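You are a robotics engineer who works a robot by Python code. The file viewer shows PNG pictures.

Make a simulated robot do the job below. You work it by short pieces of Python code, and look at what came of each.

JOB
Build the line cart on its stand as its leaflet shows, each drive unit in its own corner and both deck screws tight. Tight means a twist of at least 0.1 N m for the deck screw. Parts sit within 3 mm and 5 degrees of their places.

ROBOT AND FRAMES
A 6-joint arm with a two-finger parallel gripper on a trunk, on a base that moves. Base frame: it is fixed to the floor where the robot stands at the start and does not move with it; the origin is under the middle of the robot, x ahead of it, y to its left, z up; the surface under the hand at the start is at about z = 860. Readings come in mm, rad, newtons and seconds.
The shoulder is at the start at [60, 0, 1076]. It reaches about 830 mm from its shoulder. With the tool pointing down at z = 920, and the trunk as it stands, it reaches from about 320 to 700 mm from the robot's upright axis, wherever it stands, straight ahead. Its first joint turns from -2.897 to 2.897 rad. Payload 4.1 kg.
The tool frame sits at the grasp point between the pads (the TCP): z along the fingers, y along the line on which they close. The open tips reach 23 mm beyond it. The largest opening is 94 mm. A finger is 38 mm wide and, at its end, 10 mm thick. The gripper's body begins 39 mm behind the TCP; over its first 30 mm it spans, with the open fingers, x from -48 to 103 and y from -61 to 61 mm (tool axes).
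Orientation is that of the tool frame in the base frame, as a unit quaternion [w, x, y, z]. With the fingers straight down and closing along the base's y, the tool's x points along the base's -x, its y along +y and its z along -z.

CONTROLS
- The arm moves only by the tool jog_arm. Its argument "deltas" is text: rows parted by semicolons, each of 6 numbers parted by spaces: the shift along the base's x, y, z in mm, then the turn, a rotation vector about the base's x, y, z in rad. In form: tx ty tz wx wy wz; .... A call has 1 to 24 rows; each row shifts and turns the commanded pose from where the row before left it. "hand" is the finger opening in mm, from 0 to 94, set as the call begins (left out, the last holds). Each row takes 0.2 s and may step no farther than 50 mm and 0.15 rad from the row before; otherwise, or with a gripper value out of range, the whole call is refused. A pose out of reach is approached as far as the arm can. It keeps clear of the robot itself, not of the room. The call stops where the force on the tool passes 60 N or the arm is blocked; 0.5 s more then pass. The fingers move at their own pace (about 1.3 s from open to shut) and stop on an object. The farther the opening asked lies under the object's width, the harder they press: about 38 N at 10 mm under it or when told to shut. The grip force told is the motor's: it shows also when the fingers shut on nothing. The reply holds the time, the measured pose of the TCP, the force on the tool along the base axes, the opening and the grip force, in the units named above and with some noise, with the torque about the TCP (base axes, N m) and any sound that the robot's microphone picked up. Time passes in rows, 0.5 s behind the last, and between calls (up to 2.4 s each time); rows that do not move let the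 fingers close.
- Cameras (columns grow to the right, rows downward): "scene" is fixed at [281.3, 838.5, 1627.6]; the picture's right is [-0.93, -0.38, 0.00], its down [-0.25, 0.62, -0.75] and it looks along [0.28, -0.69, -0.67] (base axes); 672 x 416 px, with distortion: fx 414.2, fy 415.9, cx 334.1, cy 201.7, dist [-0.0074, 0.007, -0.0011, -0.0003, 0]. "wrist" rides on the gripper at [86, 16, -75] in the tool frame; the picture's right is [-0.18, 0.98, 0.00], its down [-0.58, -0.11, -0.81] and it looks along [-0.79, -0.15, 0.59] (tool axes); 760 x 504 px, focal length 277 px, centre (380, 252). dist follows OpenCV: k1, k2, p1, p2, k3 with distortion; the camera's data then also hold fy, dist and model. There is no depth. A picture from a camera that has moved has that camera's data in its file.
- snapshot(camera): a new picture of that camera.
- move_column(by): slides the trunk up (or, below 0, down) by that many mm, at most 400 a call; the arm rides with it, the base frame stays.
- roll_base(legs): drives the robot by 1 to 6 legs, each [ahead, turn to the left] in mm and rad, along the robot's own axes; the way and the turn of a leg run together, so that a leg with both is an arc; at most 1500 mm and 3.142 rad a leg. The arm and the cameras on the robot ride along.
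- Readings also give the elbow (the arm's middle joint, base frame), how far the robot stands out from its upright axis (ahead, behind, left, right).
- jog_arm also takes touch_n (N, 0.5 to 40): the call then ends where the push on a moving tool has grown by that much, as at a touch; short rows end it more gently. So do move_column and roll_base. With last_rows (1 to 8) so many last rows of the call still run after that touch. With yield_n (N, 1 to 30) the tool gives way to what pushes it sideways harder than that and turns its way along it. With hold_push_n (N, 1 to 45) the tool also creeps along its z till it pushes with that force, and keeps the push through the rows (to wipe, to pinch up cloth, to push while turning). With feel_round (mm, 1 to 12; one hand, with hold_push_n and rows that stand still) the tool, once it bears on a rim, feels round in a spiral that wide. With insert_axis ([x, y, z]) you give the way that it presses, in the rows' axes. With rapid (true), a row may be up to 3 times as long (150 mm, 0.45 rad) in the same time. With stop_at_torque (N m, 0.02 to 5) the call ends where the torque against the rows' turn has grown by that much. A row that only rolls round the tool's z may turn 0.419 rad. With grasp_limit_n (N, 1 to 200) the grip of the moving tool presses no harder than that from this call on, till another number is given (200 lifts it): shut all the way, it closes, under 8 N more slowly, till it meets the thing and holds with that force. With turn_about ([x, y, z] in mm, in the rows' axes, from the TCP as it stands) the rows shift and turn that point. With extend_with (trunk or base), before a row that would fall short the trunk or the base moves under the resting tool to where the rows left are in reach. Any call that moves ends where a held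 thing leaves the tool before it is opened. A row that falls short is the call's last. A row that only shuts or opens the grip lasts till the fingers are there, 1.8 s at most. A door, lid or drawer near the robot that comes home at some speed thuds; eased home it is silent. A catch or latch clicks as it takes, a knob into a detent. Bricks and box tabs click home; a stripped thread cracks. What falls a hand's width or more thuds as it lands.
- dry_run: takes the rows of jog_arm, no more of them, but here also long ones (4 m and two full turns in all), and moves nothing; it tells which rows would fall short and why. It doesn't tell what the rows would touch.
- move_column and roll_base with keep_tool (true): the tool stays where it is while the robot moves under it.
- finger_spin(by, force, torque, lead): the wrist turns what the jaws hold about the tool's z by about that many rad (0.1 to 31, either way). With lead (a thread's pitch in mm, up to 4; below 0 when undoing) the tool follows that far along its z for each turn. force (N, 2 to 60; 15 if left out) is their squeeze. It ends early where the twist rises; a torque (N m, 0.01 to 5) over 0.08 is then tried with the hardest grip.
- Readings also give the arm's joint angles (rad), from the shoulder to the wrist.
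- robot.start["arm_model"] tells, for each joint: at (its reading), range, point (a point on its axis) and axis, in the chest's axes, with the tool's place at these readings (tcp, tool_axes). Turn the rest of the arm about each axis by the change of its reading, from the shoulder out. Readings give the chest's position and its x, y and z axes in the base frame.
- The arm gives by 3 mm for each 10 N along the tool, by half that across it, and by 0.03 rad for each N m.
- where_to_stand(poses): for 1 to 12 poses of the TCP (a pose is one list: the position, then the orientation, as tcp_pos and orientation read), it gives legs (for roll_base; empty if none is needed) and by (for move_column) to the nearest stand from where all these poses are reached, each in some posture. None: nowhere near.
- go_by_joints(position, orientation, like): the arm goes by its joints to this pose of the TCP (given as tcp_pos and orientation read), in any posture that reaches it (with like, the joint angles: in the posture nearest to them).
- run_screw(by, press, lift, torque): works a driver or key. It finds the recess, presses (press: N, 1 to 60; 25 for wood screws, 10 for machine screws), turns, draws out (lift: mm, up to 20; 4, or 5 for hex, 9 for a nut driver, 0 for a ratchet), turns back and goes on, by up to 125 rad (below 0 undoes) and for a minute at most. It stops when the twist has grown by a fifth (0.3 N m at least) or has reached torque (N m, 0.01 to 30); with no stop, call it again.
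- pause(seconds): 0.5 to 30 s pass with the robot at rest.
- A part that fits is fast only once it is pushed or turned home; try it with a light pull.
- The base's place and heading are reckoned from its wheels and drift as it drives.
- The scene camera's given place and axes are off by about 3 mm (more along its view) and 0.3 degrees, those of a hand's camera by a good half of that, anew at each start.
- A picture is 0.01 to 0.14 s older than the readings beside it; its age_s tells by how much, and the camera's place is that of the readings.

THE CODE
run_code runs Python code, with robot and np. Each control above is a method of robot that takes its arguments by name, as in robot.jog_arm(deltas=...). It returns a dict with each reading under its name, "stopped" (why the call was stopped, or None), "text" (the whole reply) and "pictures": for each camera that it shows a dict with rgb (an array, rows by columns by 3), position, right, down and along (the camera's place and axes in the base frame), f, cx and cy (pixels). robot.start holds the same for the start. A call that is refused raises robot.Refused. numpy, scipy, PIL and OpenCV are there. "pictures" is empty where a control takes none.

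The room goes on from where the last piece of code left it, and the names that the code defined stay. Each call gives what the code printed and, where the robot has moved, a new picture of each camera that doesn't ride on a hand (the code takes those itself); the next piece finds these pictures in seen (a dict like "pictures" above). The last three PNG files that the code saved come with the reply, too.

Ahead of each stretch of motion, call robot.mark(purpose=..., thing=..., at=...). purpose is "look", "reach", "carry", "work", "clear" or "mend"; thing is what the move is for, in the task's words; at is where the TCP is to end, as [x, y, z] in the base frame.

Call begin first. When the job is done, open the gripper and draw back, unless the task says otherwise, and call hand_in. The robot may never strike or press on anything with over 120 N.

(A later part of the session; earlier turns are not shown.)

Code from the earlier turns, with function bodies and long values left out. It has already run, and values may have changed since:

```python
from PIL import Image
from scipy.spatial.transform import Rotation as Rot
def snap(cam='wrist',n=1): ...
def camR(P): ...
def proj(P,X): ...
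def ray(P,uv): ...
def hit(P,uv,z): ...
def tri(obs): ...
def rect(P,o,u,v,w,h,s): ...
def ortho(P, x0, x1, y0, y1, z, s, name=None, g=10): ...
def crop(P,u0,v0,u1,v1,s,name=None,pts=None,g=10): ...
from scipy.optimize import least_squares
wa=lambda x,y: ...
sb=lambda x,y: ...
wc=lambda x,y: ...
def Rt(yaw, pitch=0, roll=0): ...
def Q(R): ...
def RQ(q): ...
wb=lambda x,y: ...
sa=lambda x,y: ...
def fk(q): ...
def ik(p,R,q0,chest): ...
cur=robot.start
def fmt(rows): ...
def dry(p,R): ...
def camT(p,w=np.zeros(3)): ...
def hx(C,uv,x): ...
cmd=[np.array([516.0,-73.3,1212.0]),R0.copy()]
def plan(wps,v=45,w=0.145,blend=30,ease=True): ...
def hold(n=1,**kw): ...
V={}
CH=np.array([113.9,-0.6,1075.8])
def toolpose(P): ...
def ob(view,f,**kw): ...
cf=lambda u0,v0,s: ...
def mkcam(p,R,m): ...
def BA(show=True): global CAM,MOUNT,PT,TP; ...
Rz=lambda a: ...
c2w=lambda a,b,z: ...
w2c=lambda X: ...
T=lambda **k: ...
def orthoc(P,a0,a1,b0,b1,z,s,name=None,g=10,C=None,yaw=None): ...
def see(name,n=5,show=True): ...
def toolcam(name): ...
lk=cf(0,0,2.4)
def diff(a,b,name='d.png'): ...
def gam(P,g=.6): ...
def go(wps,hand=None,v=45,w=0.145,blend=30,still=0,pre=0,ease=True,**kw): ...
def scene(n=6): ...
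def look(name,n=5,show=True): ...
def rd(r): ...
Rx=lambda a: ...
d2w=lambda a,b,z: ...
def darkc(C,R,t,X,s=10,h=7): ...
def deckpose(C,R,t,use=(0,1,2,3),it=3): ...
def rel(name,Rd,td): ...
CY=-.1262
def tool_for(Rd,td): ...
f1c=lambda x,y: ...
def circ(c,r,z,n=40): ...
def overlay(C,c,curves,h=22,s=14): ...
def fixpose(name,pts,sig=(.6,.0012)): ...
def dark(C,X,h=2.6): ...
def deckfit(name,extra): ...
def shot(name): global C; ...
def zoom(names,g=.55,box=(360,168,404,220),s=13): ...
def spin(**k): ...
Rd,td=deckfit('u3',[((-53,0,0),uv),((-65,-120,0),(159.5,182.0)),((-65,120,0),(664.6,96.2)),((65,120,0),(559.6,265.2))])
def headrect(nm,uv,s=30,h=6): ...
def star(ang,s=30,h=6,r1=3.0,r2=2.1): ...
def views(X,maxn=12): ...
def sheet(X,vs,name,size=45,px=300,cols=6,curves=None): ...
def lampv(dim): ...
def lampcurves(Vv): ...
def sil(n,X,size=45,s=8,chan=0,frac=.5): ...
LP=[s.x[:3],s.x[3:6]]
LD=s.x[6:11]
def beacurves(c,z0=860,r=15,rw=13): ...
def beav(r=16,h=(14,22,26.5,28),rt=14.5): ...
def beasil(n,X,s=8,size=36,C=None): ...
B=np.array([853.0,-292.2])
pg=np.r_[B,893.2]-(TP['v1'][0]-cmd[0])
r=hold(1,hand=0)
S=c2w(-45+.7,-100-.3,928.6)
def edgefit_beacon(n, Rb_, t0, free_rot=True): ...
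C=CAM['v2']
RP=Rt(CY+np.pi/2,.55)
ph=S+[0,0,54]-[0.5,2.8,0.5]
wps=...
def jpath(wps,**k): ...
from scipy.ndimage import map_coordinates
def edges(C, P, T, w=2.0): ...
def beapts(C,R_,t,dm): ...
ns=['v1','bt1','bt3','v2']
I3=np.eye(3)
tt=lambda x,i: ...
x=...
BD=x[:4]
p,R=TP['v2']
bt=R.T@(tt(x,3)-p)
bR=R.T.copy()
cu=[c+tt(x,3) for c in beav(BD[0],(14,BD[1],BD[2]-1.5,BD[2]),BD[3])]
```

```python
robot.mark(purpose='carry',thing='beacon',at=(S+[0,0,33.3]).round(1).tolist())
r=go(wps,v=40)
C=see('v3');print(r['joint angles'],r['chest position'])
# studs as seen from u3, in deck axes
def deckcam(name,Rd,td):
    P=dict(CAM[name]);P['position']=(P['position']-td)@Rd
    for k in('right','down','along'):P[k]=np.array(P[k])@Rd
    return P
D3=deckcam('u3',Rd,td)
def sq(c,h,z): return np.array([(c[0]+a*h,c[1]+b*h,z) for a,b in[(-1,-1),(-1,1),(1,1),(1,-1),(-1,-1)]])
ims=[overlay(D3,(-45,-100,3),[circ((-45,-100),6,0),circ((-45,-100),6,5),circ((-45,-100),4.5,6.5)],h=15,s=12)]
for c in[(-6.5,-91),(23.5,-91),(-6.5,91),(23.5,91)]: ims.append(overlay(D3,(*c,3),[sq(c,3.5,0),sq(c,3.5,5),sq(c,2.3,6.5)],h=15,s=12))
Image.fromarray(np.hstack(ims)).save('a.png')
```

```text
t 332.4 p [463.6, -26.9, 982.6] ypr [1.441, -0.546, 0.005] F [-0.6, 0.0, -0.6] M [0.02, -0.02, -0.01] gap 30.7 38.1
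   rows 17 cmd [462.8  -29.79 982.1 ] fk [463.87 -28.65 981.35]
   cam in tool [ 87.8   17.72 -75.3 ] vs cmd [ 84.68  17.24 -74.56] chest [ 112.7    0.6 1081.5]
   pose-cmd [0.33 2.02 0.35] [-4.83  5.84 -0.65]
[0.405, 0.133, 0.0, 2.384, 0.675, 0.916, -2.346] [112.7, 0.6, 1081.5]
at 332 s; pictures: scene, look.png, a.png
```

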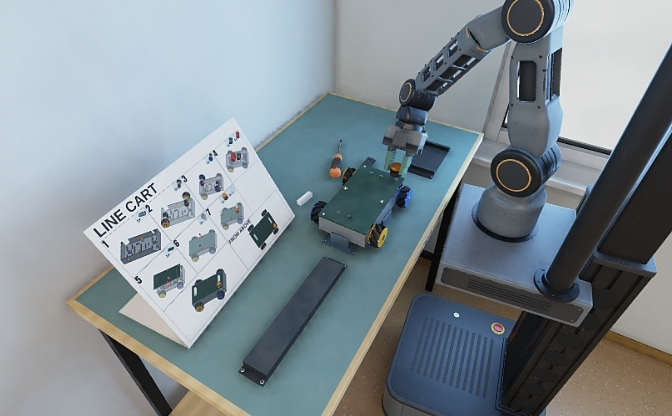

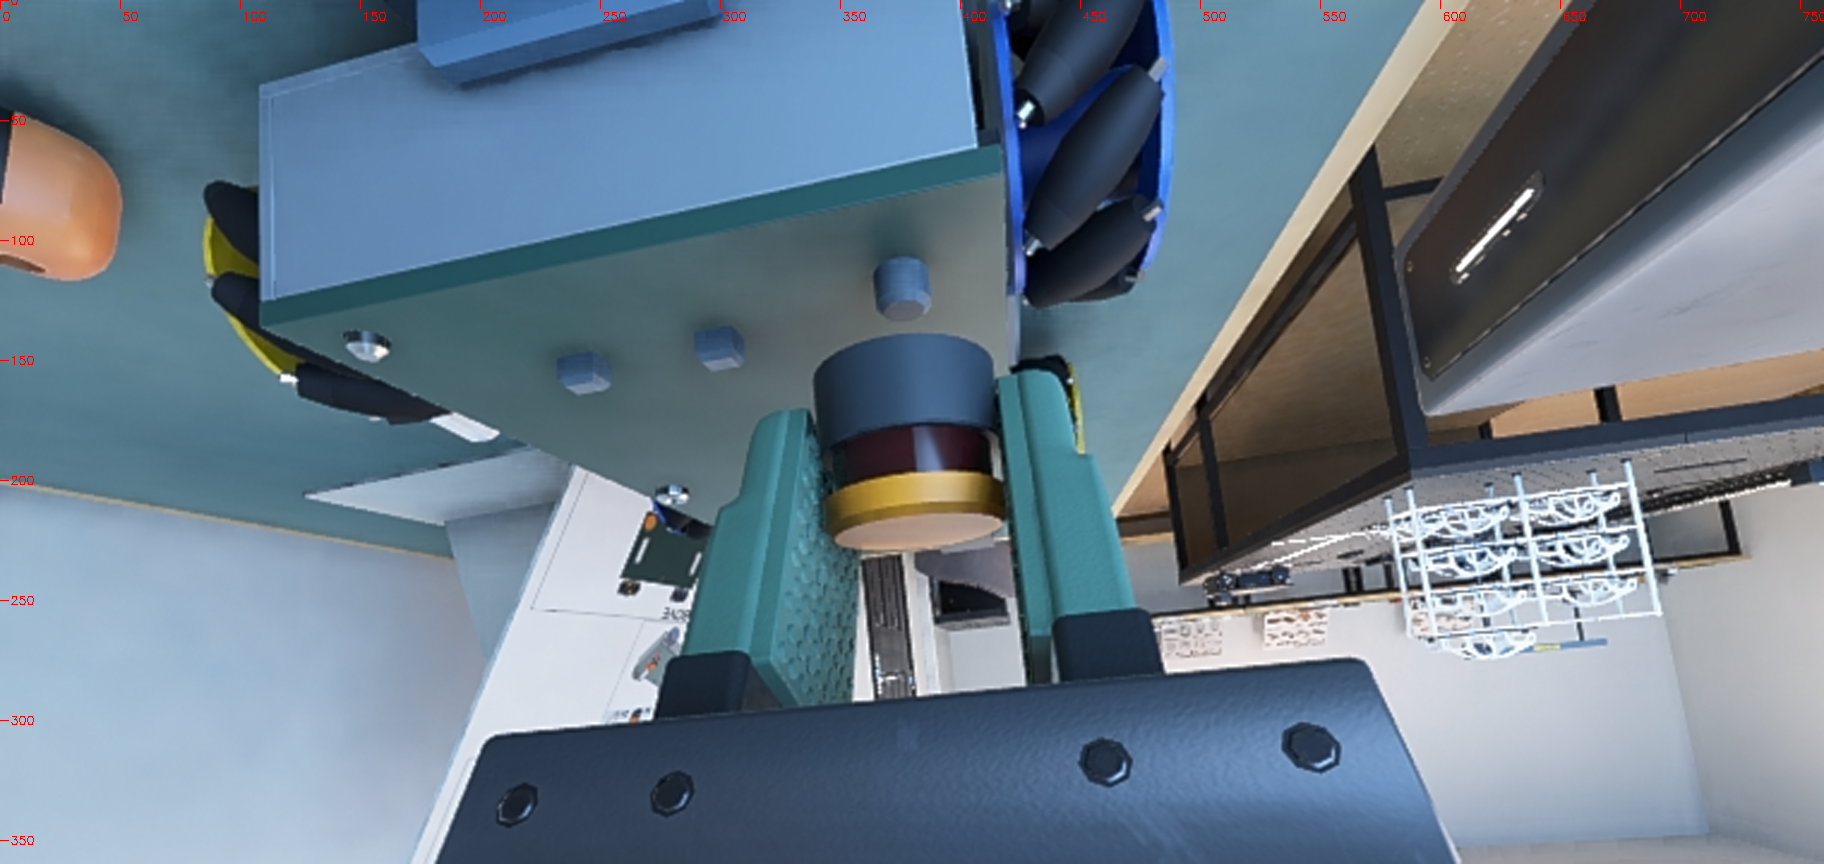

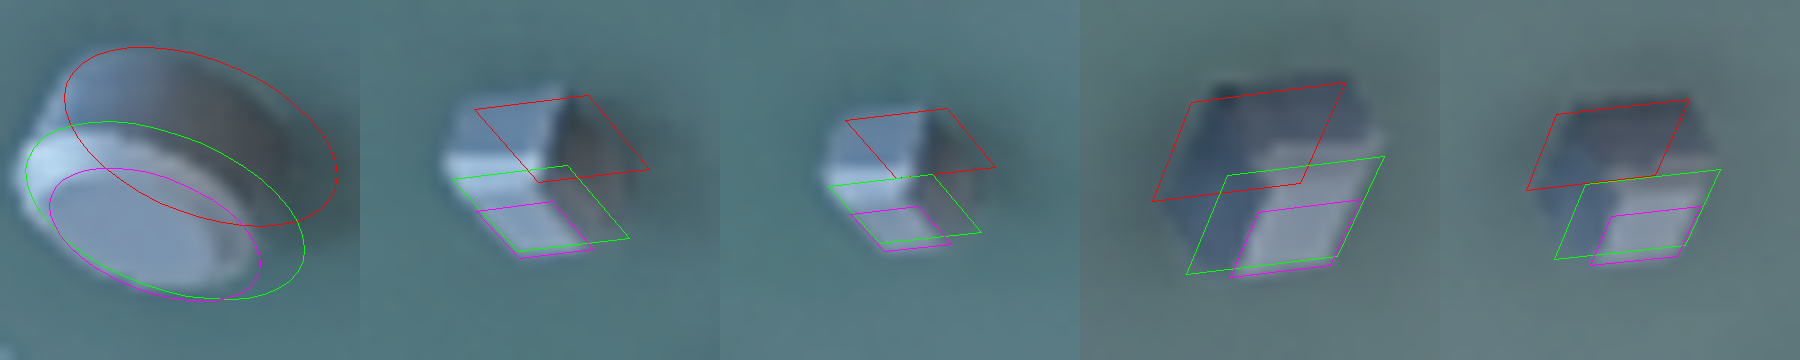

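```python
from scipy.spatial import ConvexHull
def studs(g):
    ra,rb,rr,rh,a0,a1,bb,hh,sh_=g
    out=[np.vstack([circ((ra,rb),rr,0,25)[:-1],circ((ra,rb),rr,rh-1.5,25)[:-1],circ((ra,rb),rr-1.2,rh,25)[:-1]])]
    for c in[(a0,-bb),(a1,-bb),(a0,bb),(a1,bb)]: out.append(np.vstack([sq(c,hh,0)[:4],sq(c,hh,sh_-1.5)[:4],sq(c,hh-1.1,sh_)[:4]]))
    return out
def hullsamp(C,Vw,step=2.5):
    u=proj(C,Vw);h=ConvexHull(u).vertices;o=[]
    for i,j in zip(h,np.roll(h,-1)):
        L=np.linalg.norm(u[i]-u[j]);n=int(L/step+.5)
        for t in (np.arange(n)+1)/(n+1): o.append((i,j,t))
    o=np.array(o);return o[:,0].astype(int),o[:,1].astype(int),o[:,2:3]
def free(u,gap=30):
    ok=(u[:,0]>4)&(u[:,0]<755)&(u[:,1]>4)&(u[:,1]<500)
    ok&=~((u[:,0]>185)&(u[:,0]<600)&(u[:,1]>305-(u[:,0]-200)*.088-5))
    ok&=~((u[:,0]>305-gap*1.3)&(u[:,0]<440+gap*1.8)&(u[:,1]>135))
    return ok
DV=np.array([(-65,-120,0),(-65,120,0),(65,120,0),(65,-120,0.)])
def deckmodel(g): return np.vstack([DV]+studs(g))
def decksamp(C,R_,t,g,which,sides):
    I=[];J=[];T=[]
    for i in sides:
        for x in np.linspace(.03,.97,30): I.append(i);J.append((i+1)%4);T.append([x])
    off=4
    for k,sv in enumerate(studs(g)):
        if k in which:
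            i,j,x=hullsamp(C,sv@R_.T+t);I+=list(i+off);J+=list(j+off);T+=list(x)
        off+=len(sv)
    return np.array(I),np.array(J),np.array(T)
def dpose(x): return Rot.from_rotvec(x[3:]).as_matrix()@Rz(CY),x[:3]
def deckedge(specs,g,fitg=False,ws=(3,1.6,1.3)):
    x=np.r_[g,np.tile(np.r_[c2w(.6,-.4,928.6),0,0,-.002],len(specs))];x0=x.copy()
    for w in ws:
        E=[]
        for k,(n,which,sides,gap) in enumerate(specs):
            R_,t=dpose(x[9+6*k:15+6*k]);I,J,T=decksamp(CAM[n],R_,t,x[:9],which,sides);M=deckmodel(x[:9])@R_.T+t;P=M[I]*(1-T)+M[J]*T
            ok=free(proj(CAM[n],P),gap);I,J,T,P=I[ok],J[ok],T[ok],P[ok];d=M[J]-M[I];e=edges(CAM[n],P,d/np.linalg.norm(d,axis=1)[:,None],w);E.append((I,J,T,e))
        def f(x):
            o=[(x[:9]-g)/(1. if fitg else .001)];M0=deckmodel(x[:9])
            for k,(n,*_) in enumerate(specs):
                R_,t=dpose(x[9+6*k:15+6*k]);I,J,T,e=E[k];M=M0@R_.T+t
                o+=[((proj(CAM[n],M[I]*(1-T)+M[J]*T)-e[0])*e[1]).sum(1)*(e[2]>8)/.6,(x[9+6*k:15+6*k]-x0[9:15])/[.7,.7,.35,.001,.001,.002]]
            return np.concatenate(o)
        s=least_squares(f,x,loss='cauchy',x_scale='jac');x=s.x
    print('   g',x[:9],'res',np.median(np.abs(s.fun))*.6)
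    for k,sp in enumerate(specs): print('  ',sp[0],w2c(x[9+6*k:12+6*k]),x[12+6*k:15+6*k]*1000)
    return x[:9],[dpose(x[9+6*k:15+6*k]) for k in range(len(specs))]
G0=np.array([-45.3,-101,5.5,7,-7,23,92,3.2,6.3])
specs=[('v3',[0,1,2],[2,3,0],31),('u3',[0,1,2,3,4],[0,1,2,3],10),('u5',[0,1,2,3,4],[0,1,3],10),('u6',[0,1,2],[0,3],17),('t1',[3,4],[0,1,2],10)]
G,poses=deckedge(specs,G0,True)
def studcurves(g,k):
    sv=studs(g)[k];n=len(sv)//3;return [np.vstack([sv[i*n:(i+1)*n],sv[i*n:i*n+1]]) for i in range(3)]
ims=[]
for (n,which,*_),(R_,t) in zip(specs,poses):
    for k in which[:3]: ims.append(overlay(deckcam(n,R_,t),studs(G)[k].mean(0),studcurves(G,k),h=20,s=9))
ims.append(ims[0]*0);Image.fromarray(np.vstack([np.hstack(ims[i:i+5]) for i in(0,5,10)])).save('a.png')
R_,t=poses[0];p,R=TP['v3'];print('foot in deck',(p+R@bt-t)@R_,'axis',R_.T@R@bR[:,2])
zz=np.hstack([crop(V[n],330,130,430,235,6) for n in['v2','v3']]);Image.fromarray(zz).save('b.png')
```

```text
g [ -45.89 -100.13    4.94    7.31   -6.74   23.46   91.23    3.4     6.1 ] res 0.17163322934509462
   v3 [ -0.12  -0.46 929.33] [ 0.19 -0.62 -1.06]
   u3 [  0.56  -0.07 929.  ] [ 0.94 -0.09 -3.58]
   u5 [  0.28  -0.58 928.55] [-0.05  0.45 -3.99]
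   u6 [  0.53  -0.89 929.14] [-0.17  0.9  -4.91]
   t1 [  0.05  -0.33 928.66] [-3.99  0.58 -3.27]
foot in deck [ -44.44 -100.75   19.88] axis [0. 0. 1.]
at 332 s; pictures: a.png, b.png
```

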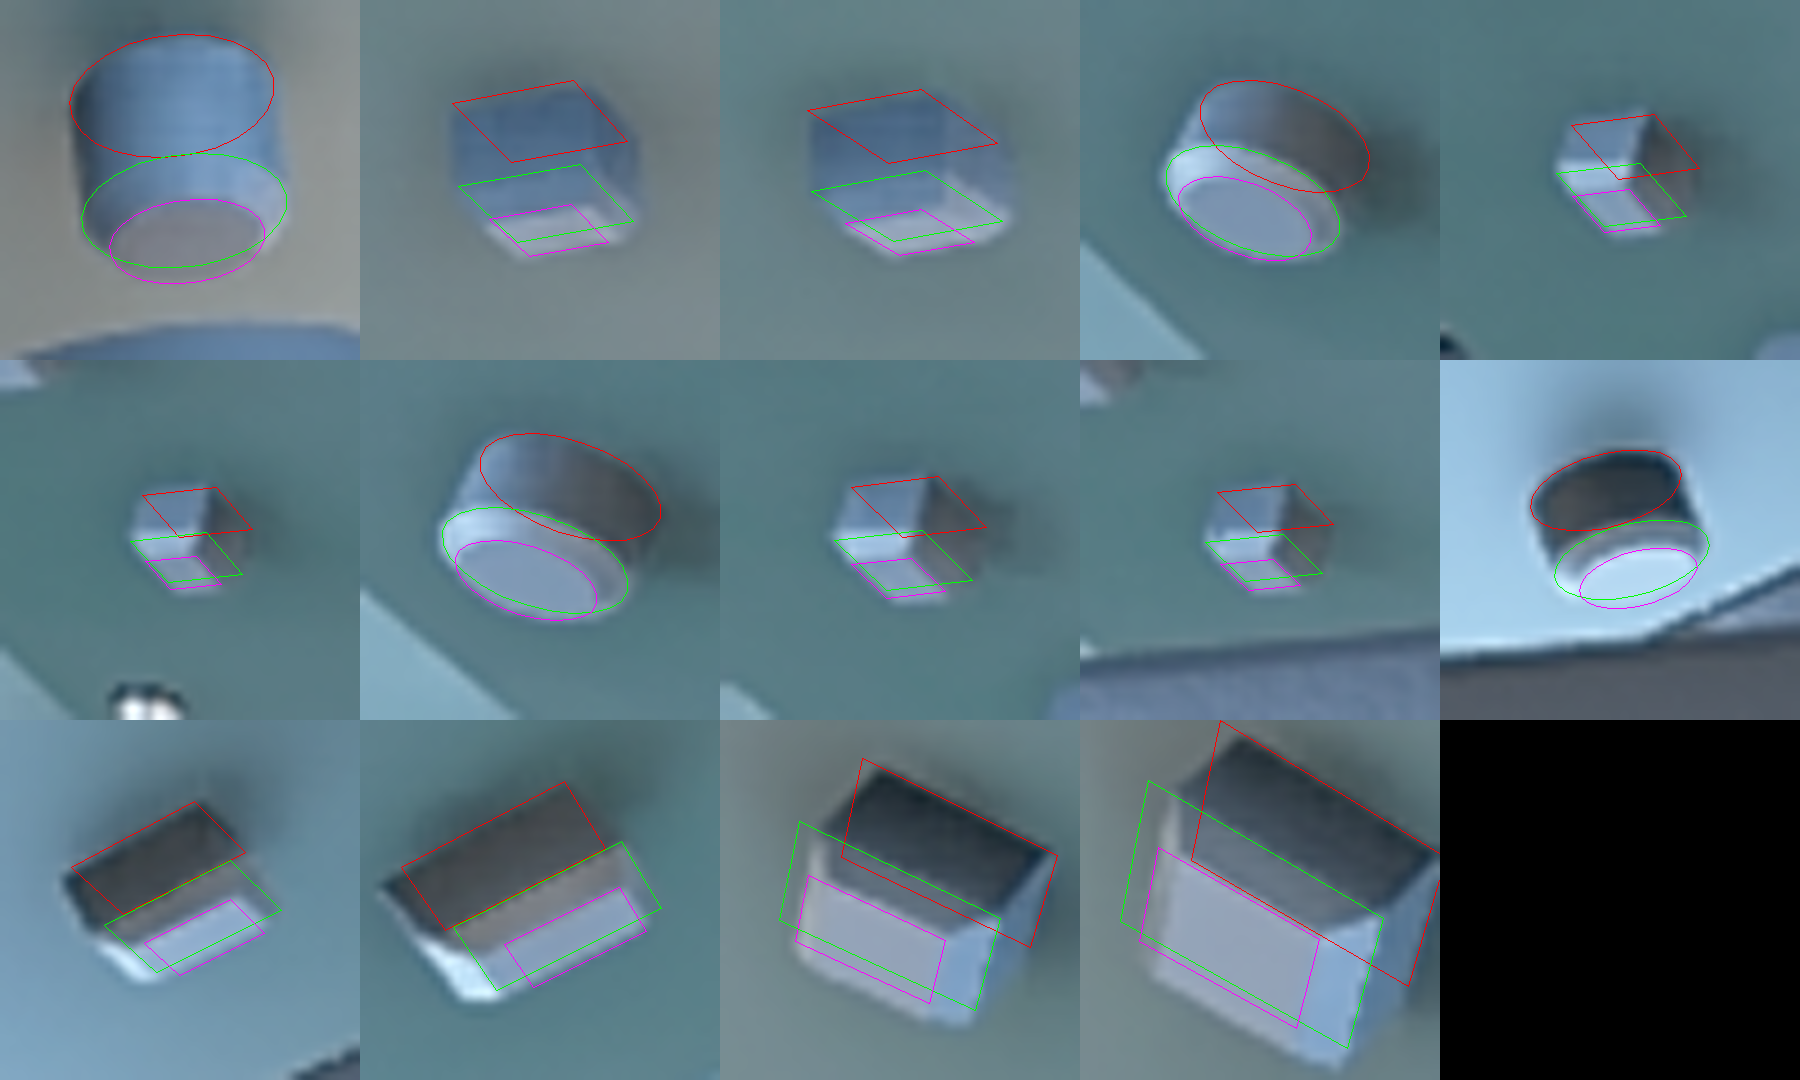

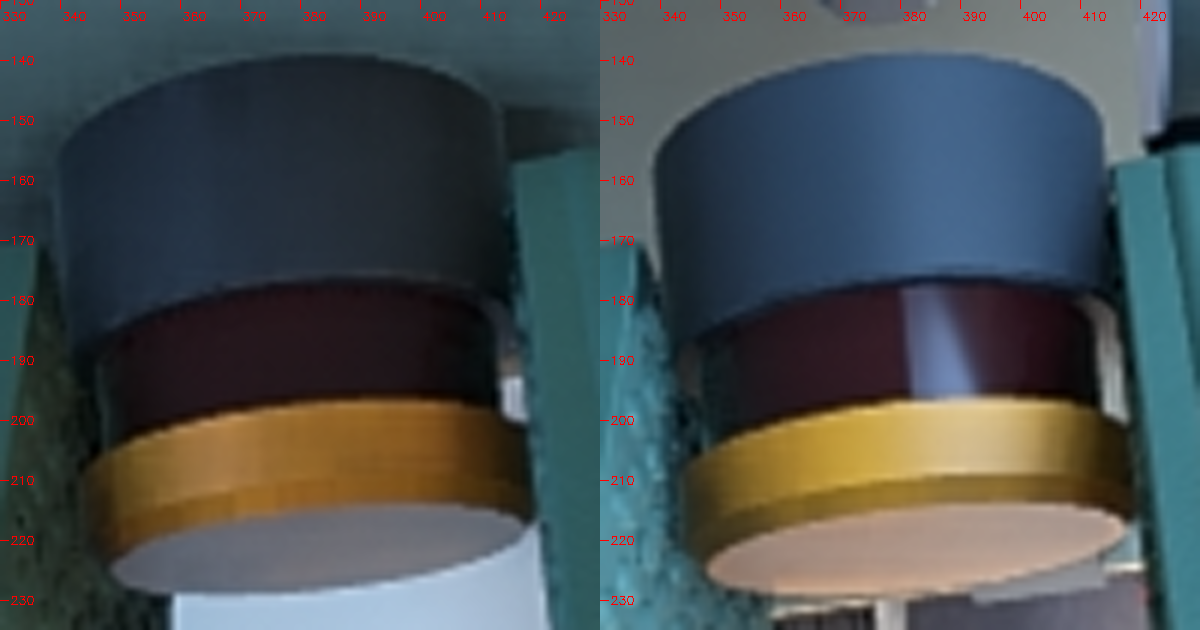

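```python
d=R_@np.array([-1.45,0.3,-9.5])
r=go([(cmd[0]+d,None)],v=5)
C=see('v4',show=False)
_,ps=deckedge([('v4',[1,2],[2,3,0],31)],G);R_,t=ps[0];p,R=TP['v4'];print('foot in deck',(p+R@bt-t)@R_,'axis',R_.T@R@bR[:,2]*1000)
D=deckcam('v4',R_,t);ft=(p+R@bt-t)@R_
Image.fromarray(overlay(D,(-46,-100,8),studcurves(G,0)[:1]+[circ(ft,15.8,ft[2]),circ(ft,5,0)],h=45,s=10)).save('a.png')
```

```text
t 333.1 p [460.9, -27.4, 974.4] ypr [1.441, -0.542, 0.007] F [-0.1, 0.2, -0.7] M [0.0, -0.01, -0.03] gap 30.7 38.3
   rows 2 cmd [461.4 -29.3 972.6] fk [462.52 -27.32 972.29]
   cam in tool [ 87.67  16.94 -72.9 ] vs cmd [ 84.55  17.58 -74.25] chest [ 112.8    0.5 1081.5]
   pose-cmd [-0.21  2.08  0.82] [-6.02  6.34 -0.15]
   g [ -45.89 -100.13    4.94    7.31   -6.74   23.46   91.23    3.4     6.1 ] res 0.11402330309641971
   v4 [ -0.69  -0.35 929.38] [-0.19  0.31 -2.07]
foot in deck [ -45.78 -100.65   10.7 ] axis [  0.63   5.37 999.99]
at 333 s; pictures: scene, a.png
```

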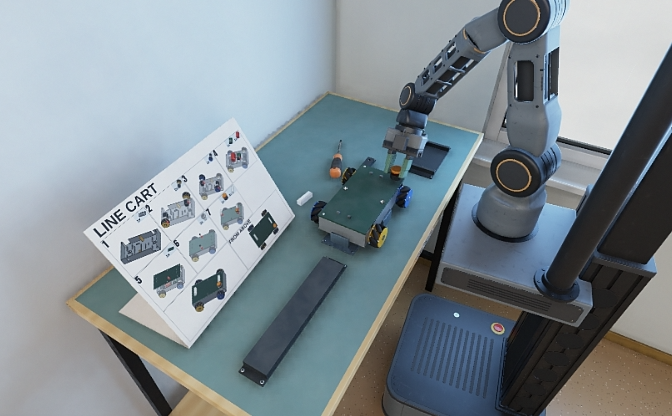

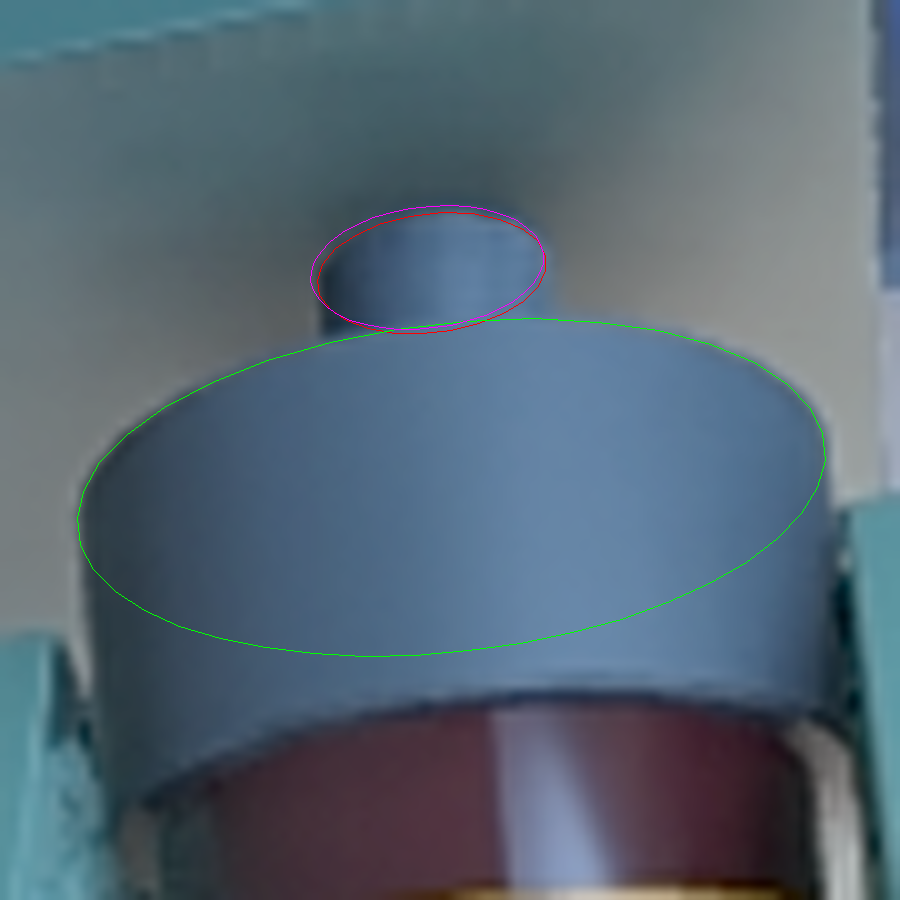

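```python
robot.mark(purpose='work',thing='beacon',at=[461.2,-27.2,962.3])
r=go([(cmd[0]+[0,0.2,-13.5],None)],v=2,touch_n=12,ease=False)
print(r['text'][-250:])
C=see('v5',show=False)
_,ps=deckedge([('v5',[2],[2,3,0],31)],G);R_,t=ps[0];p,R=TP['v5'];print('foot in deck',(p+R@bt-t)@R_,'axis',R_.T@R@bR[:,2]*1000)
D=deckcam('v5',R_,t);ft=(p+R@bt-t)@R_
Image.fromarray(overlay(D,(-46,-100,12),[circ(G[:2],15.8,0),circ(ft,15.8,ft[2]),circ(G[:2],14.5,28)],h=55,s=8)).save('a.png')
```

```text
t 334.8 p [460.5, -26.8, 962.1] ypr [1.445, -0.547, 0.001] F [-2.0, 0.1, 11.4] M [0.02, -0.08, 0.0] gap 30.7 38.1
   >> heard: snap
   rows 7 cmd [461.4 -29.1 959.1] fk [462.69 -27.53 961.49]
l left (down, up): [-511.0, 79.0]
robot x, y, heading: [111.7, 1.9, -0.005]
stands out: [396.0, 255.0, 272.0, 268.0]
chest position: [112.6, 0.6, 1081.6]
chest axes: [[1.0, 0.0015, 0.0007], [-0.0015, 1.0, -0.0001], [-0.0007, 0.0001, 1.0]]
heard: snap
   cam in tool [ 87.5   16.82 -74.87] vs cmd [ 83.84  17.81 -76.62] chest [ 112.6    0.6 1081.6]
   pose-cmd [-0.39  1.9   3.07] [-3.31  1.84  0.53]
   g [ -45.89 -100.13    4.94    7.31   -6.74   23.46   91.23    3.4     6.1 ] res 0.11330235781965323
   v5 [ -1.17  -0.72 928.61] [-0.1   0.68 -2.46]
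foot in deck [ -45.31 -100.19    0.2 ] axis [ -3.86   2.14 999.99]
at 335 s; pictures: scene, a.png
```

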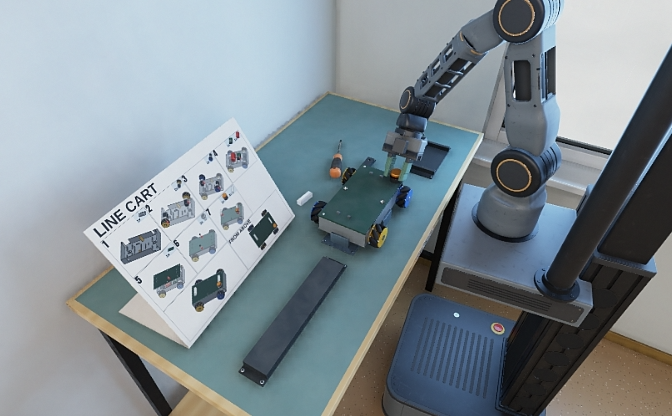

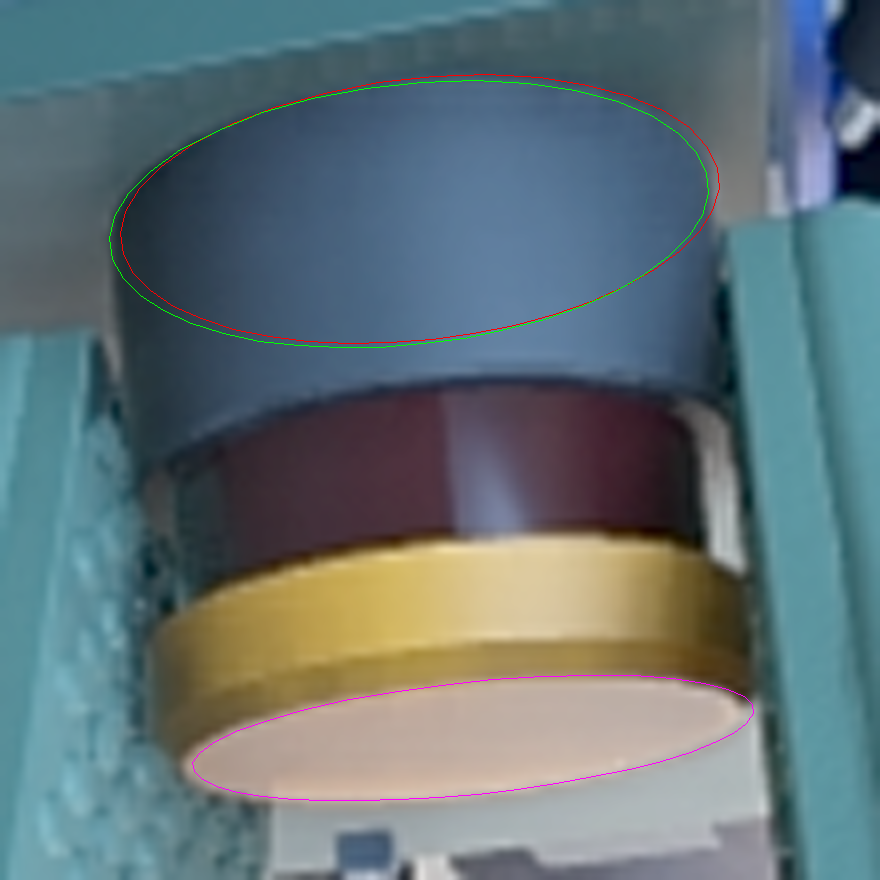

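```python
tc,_=tri([(CAM['v1'],lk(472,519)),(CAM['v2'],lk(428,593)),(CAM['S'],(330,92))]);print('table corner',tc,w2c(tc),_)
print('near-right corner',w2c(hit(CAM['S'],(484,134),860)))
for n,xy in [('v1',(402,700)),('v2',(358,700))]:
    d=ray(CAM[n],lk(*xy))@Rz(CY);o=w2c(CAM[n]['position']);print(n,o,d)
d2=ray(CAM['S'],(336,40))@Rz(CY);o2=w2c(CAM['S']['position']);print(o2,d2)
k=np.linalg.solve(np.c_[d[:2],-d2[:2]],(o2-o)[:2]);print('room corner',(o+d*k[0])[:2])
print('lamp2',w2c(np.r_[LP[1][:2],860]),'lamp1',w2c(np.r_[LP[0][:2],860]))
print('leaflet foot',w2c(hit(CAM['S'],(295,216),860)),w2c(hit(CAM['S'],(189,348),860)))
a=w2c(hit(CAM['S'],(295,216),860));dd=ray(CAM['S'],(232,117))@Rz(CY);print('leaflet top right',o2+dd*(a[1]-o2[1])/dd[1])
Image.fromarray(V['t1']['rgb']).resize((1520,1008)).save('a.png')
```

```text
table corner [ 877.57 -544.08  861.24] [ 431.76 -561.13  861.24] [[-2.9, 0.1], [-3.0, -0.1], [-1.2, 0.0]]
near-right corner [-179.75 -563.54  860.  ]
v1 [ 251.51 -264.58  946.4 ] [ 0.46 -0.89 -0.02]
v2 [ 272.52 -268.49  910.88] [ 0.42 -0.91 -0.03]
[-333.6   738.1  1626.59] [ 0.46 -0.82 -0.35]
room corner [ 453.86 -657.03]
lamp2 [  70.6  -503.56  860.  ] lamp1 [166.76  25.64 860.  ]
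leaflet foot [155.38  91.96 860.  ] [127.31 514.19 860.  ]
leaflet top right [ 319.58   91.96 1111.96]
at 335 s; pictures: a.png
```

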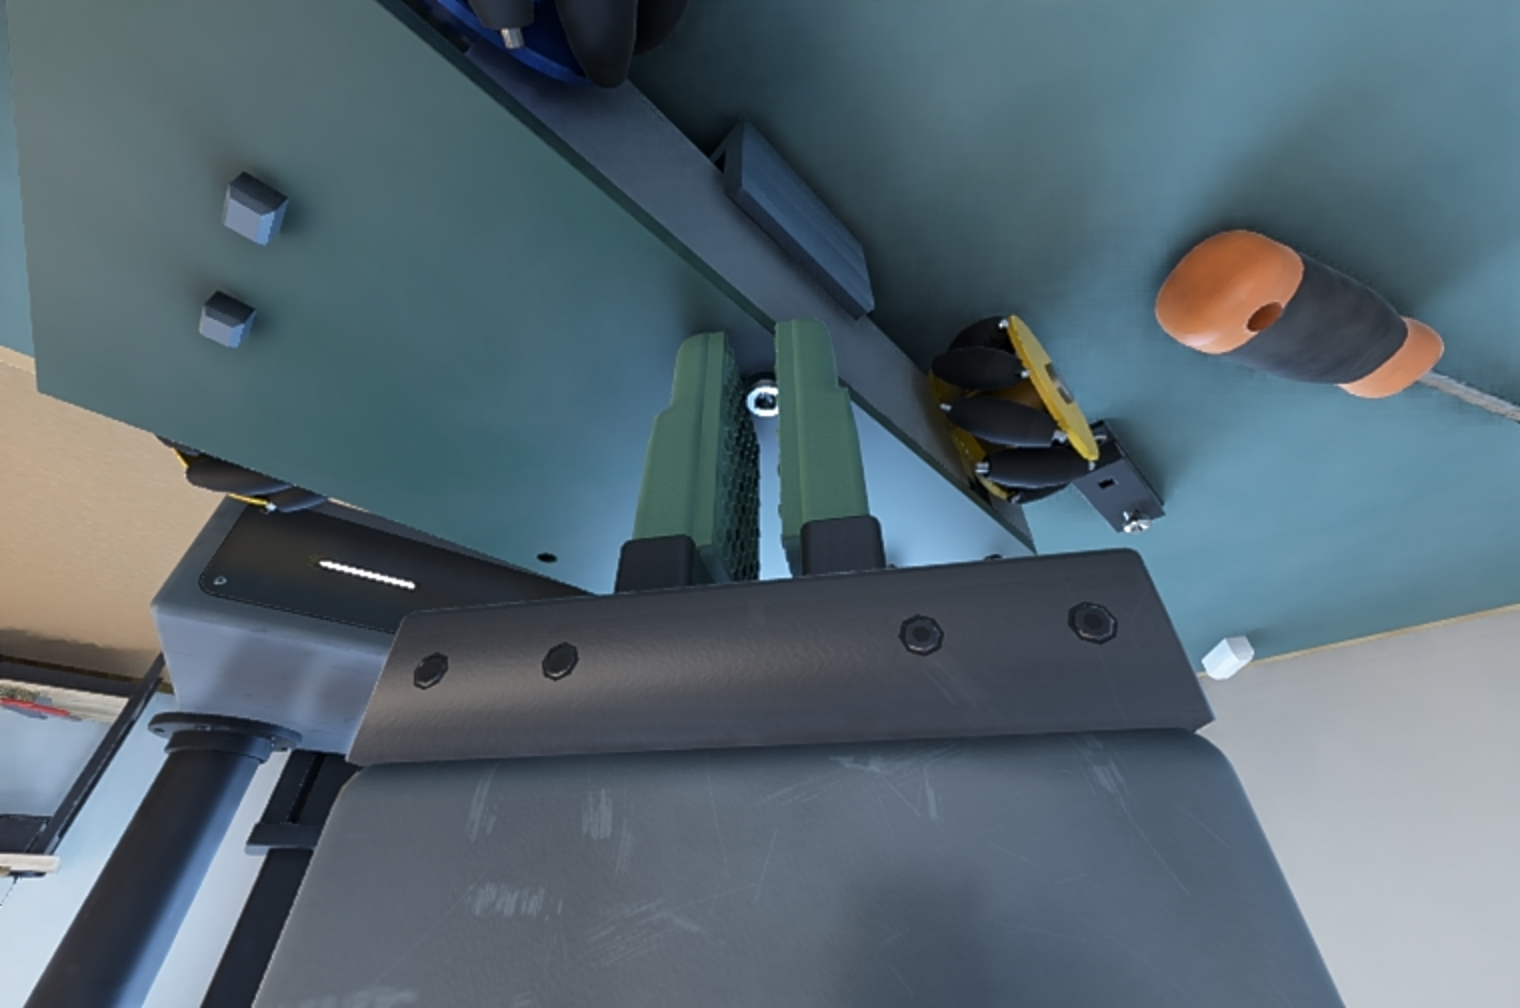

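```python
X=c2w(454,-657,930);vs=views(X,40);print(vs)
cu=[[c2w(454,-657,z) for z in(860,900)],[c2w(436,-618,z) for z in(860,880)]]
sheet(X,vs[:12],'a.png',size=130,px=440,cols=4,curves=cu)
```

```text
[(429, 'v2', 150, 317), (442, 'v1', 167, 286), (470, 'bd2', 136, 424), (479, 'bd1', 161, 372), (646, 'u2', 161, 420), (649, 'u1', 166, 406), (671, 's1', 144, 408), (671, 's3', 143, 421), (672, 's2', 142, 422), (786, 'f2', 126, 414), (796, 'f1', 145, 375), (823, 'W1', 174, 270), (825, 'r2', 152, 417), (832, 'r1', 162, 391), (836, 's6', 93, 390), (837, 's5', 93, 389), (839, 's4', 98, 382), (840, 'bd4', 112, 420), (840, 'bd5', 111, 421), (841, 'bd7', 113, 421), (841, 'bd9', 113, 421), (842, 'bd8', 116, 415), (843, 'bd3', 118, 407), (844, 'bd6', 119, 410), (878, 'dk8', 125, 375), (888, 'bt5', 90, 418), (895, 'bt4', 108, 387), (902, 'u4', 139, 397), (903, 'u5', 139, 399), (904, 'u3', 141, 391), (905, 'u8', 608, 400), (911, 'c1', 163, 344), (915, 'l2', 55, 416), (920, 'l3', 72, 389), (924, 'l1', 79, 378), (949, 'n2', 86, 419), (949, 'n3', 86, 418), (949, 'n4', 87, 418), (949, 'n6', 87, 418), (950, 'n5', 89, 414)]
at 335 s; pictures: a.png
```

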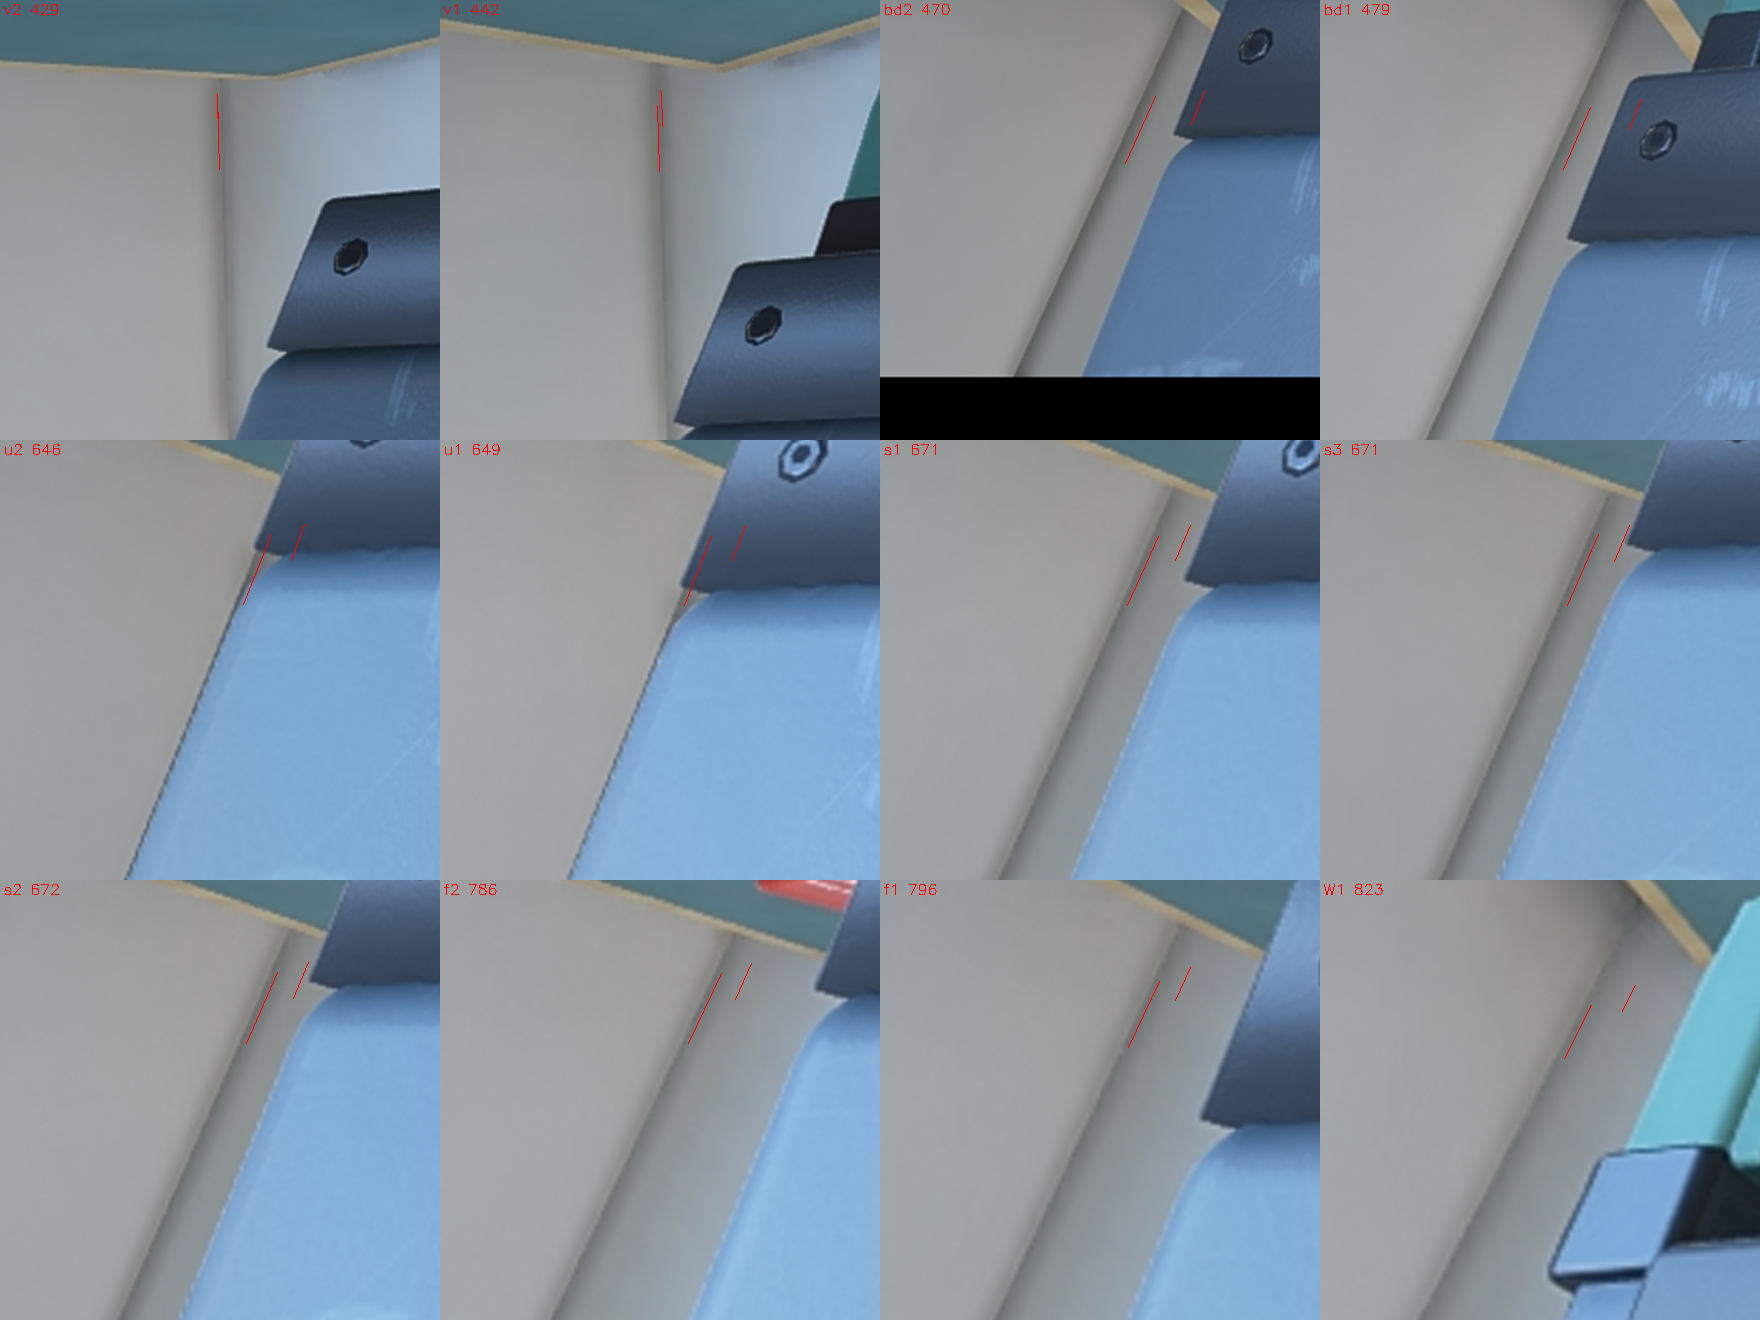

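```python
robot.mark(purpose='clear',thing='beacon',at=[458,-53,1004])
r=go([(cmd[0]+[0,0,2.0],None)],v=2,ease=False)
r=hold(1,hand=44)
assert 'pop' not in r['text']
C=see('v6',show=False)
Image.fromarray(np.hstack([crop(V[n],320,125,440,245,6) for n in['v5','v6']])).save('a.png')
RL=Rt(LP[1][2]);pl=np.r_[LP[1][:2],886]-[.5,2.3,.6]
robot.mark(purpose='reach',thing='right lamp bar',at=[526.5,-441.5,886])
r=go([(cmd[0]-RP[:,2]*55,None),([505,-300,985],RL),(pl+[0,0,75],None),(pl+[0,0,30],None)],v=40,blend=30)
C=see('w1');print(r['stands out'])
Vv=lampv(LD)@Rz(LP[1][2]).T+[*LP[1][:2],860]
Image.fromarray(overlay(C,[*LP[1][:2],868],lampcurves(Vv),h=60,s=7)).save('b.png')
```

```text
t 335.4 p [460.5, -26.8, 962.1] ypr [1.445, -0.547, 0.001] F [-2.9, -1.0, 2.7] M [0.08, -0.18, 0.02] gap 30.7 38.2
   rows 2 cmd [461.4 -29.1 961.1] fk [462.79 -27.57 961.77]
t 336.6 p [460.4, -26.7, 962.1] ypr [1.445, -0.547, 0.001] F [0.0, 0.4, -0.3] M [-0.01, -0.02, 0.0] gap 43.8 0.1
   >> mean force: [0.27, -0.27, 0.31]
   cam in tool [ 87.5   16.82 -74.87] vs cmd [ 84.81  17.92 -74.87] chest [ 112.     1.6 1079.7]
   pose-cmd [-0.62  1.84  1.22] [-3.58  1.08  0.48]
t 339.8 p [528.6, -442.5, 916.0] ypr [0.905, 0.002, 0.01] F [0.8, -0.1, 0.1] M [0.07, -0.02, 0.01] gap 43.8 0.1
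   rows 14 cmd [ 526.03 -443.8   915.4 ] fk [ 527.62 -442.18  914.23]
   cam in tool [ 87.39  18.38 -72.36] vs cmd [ 84.52  17.07 -73.3 ] chest [ 112.1    1.5 1079.8]
   pose-cmd [ 1.69  1.88 -0.5 ] [ 3.56  8.08 -7.2 ]
[469.0, 255.0, 272.0, 526.0]
at 340 s; pictures: scene, a.png, look.png, b.png
```

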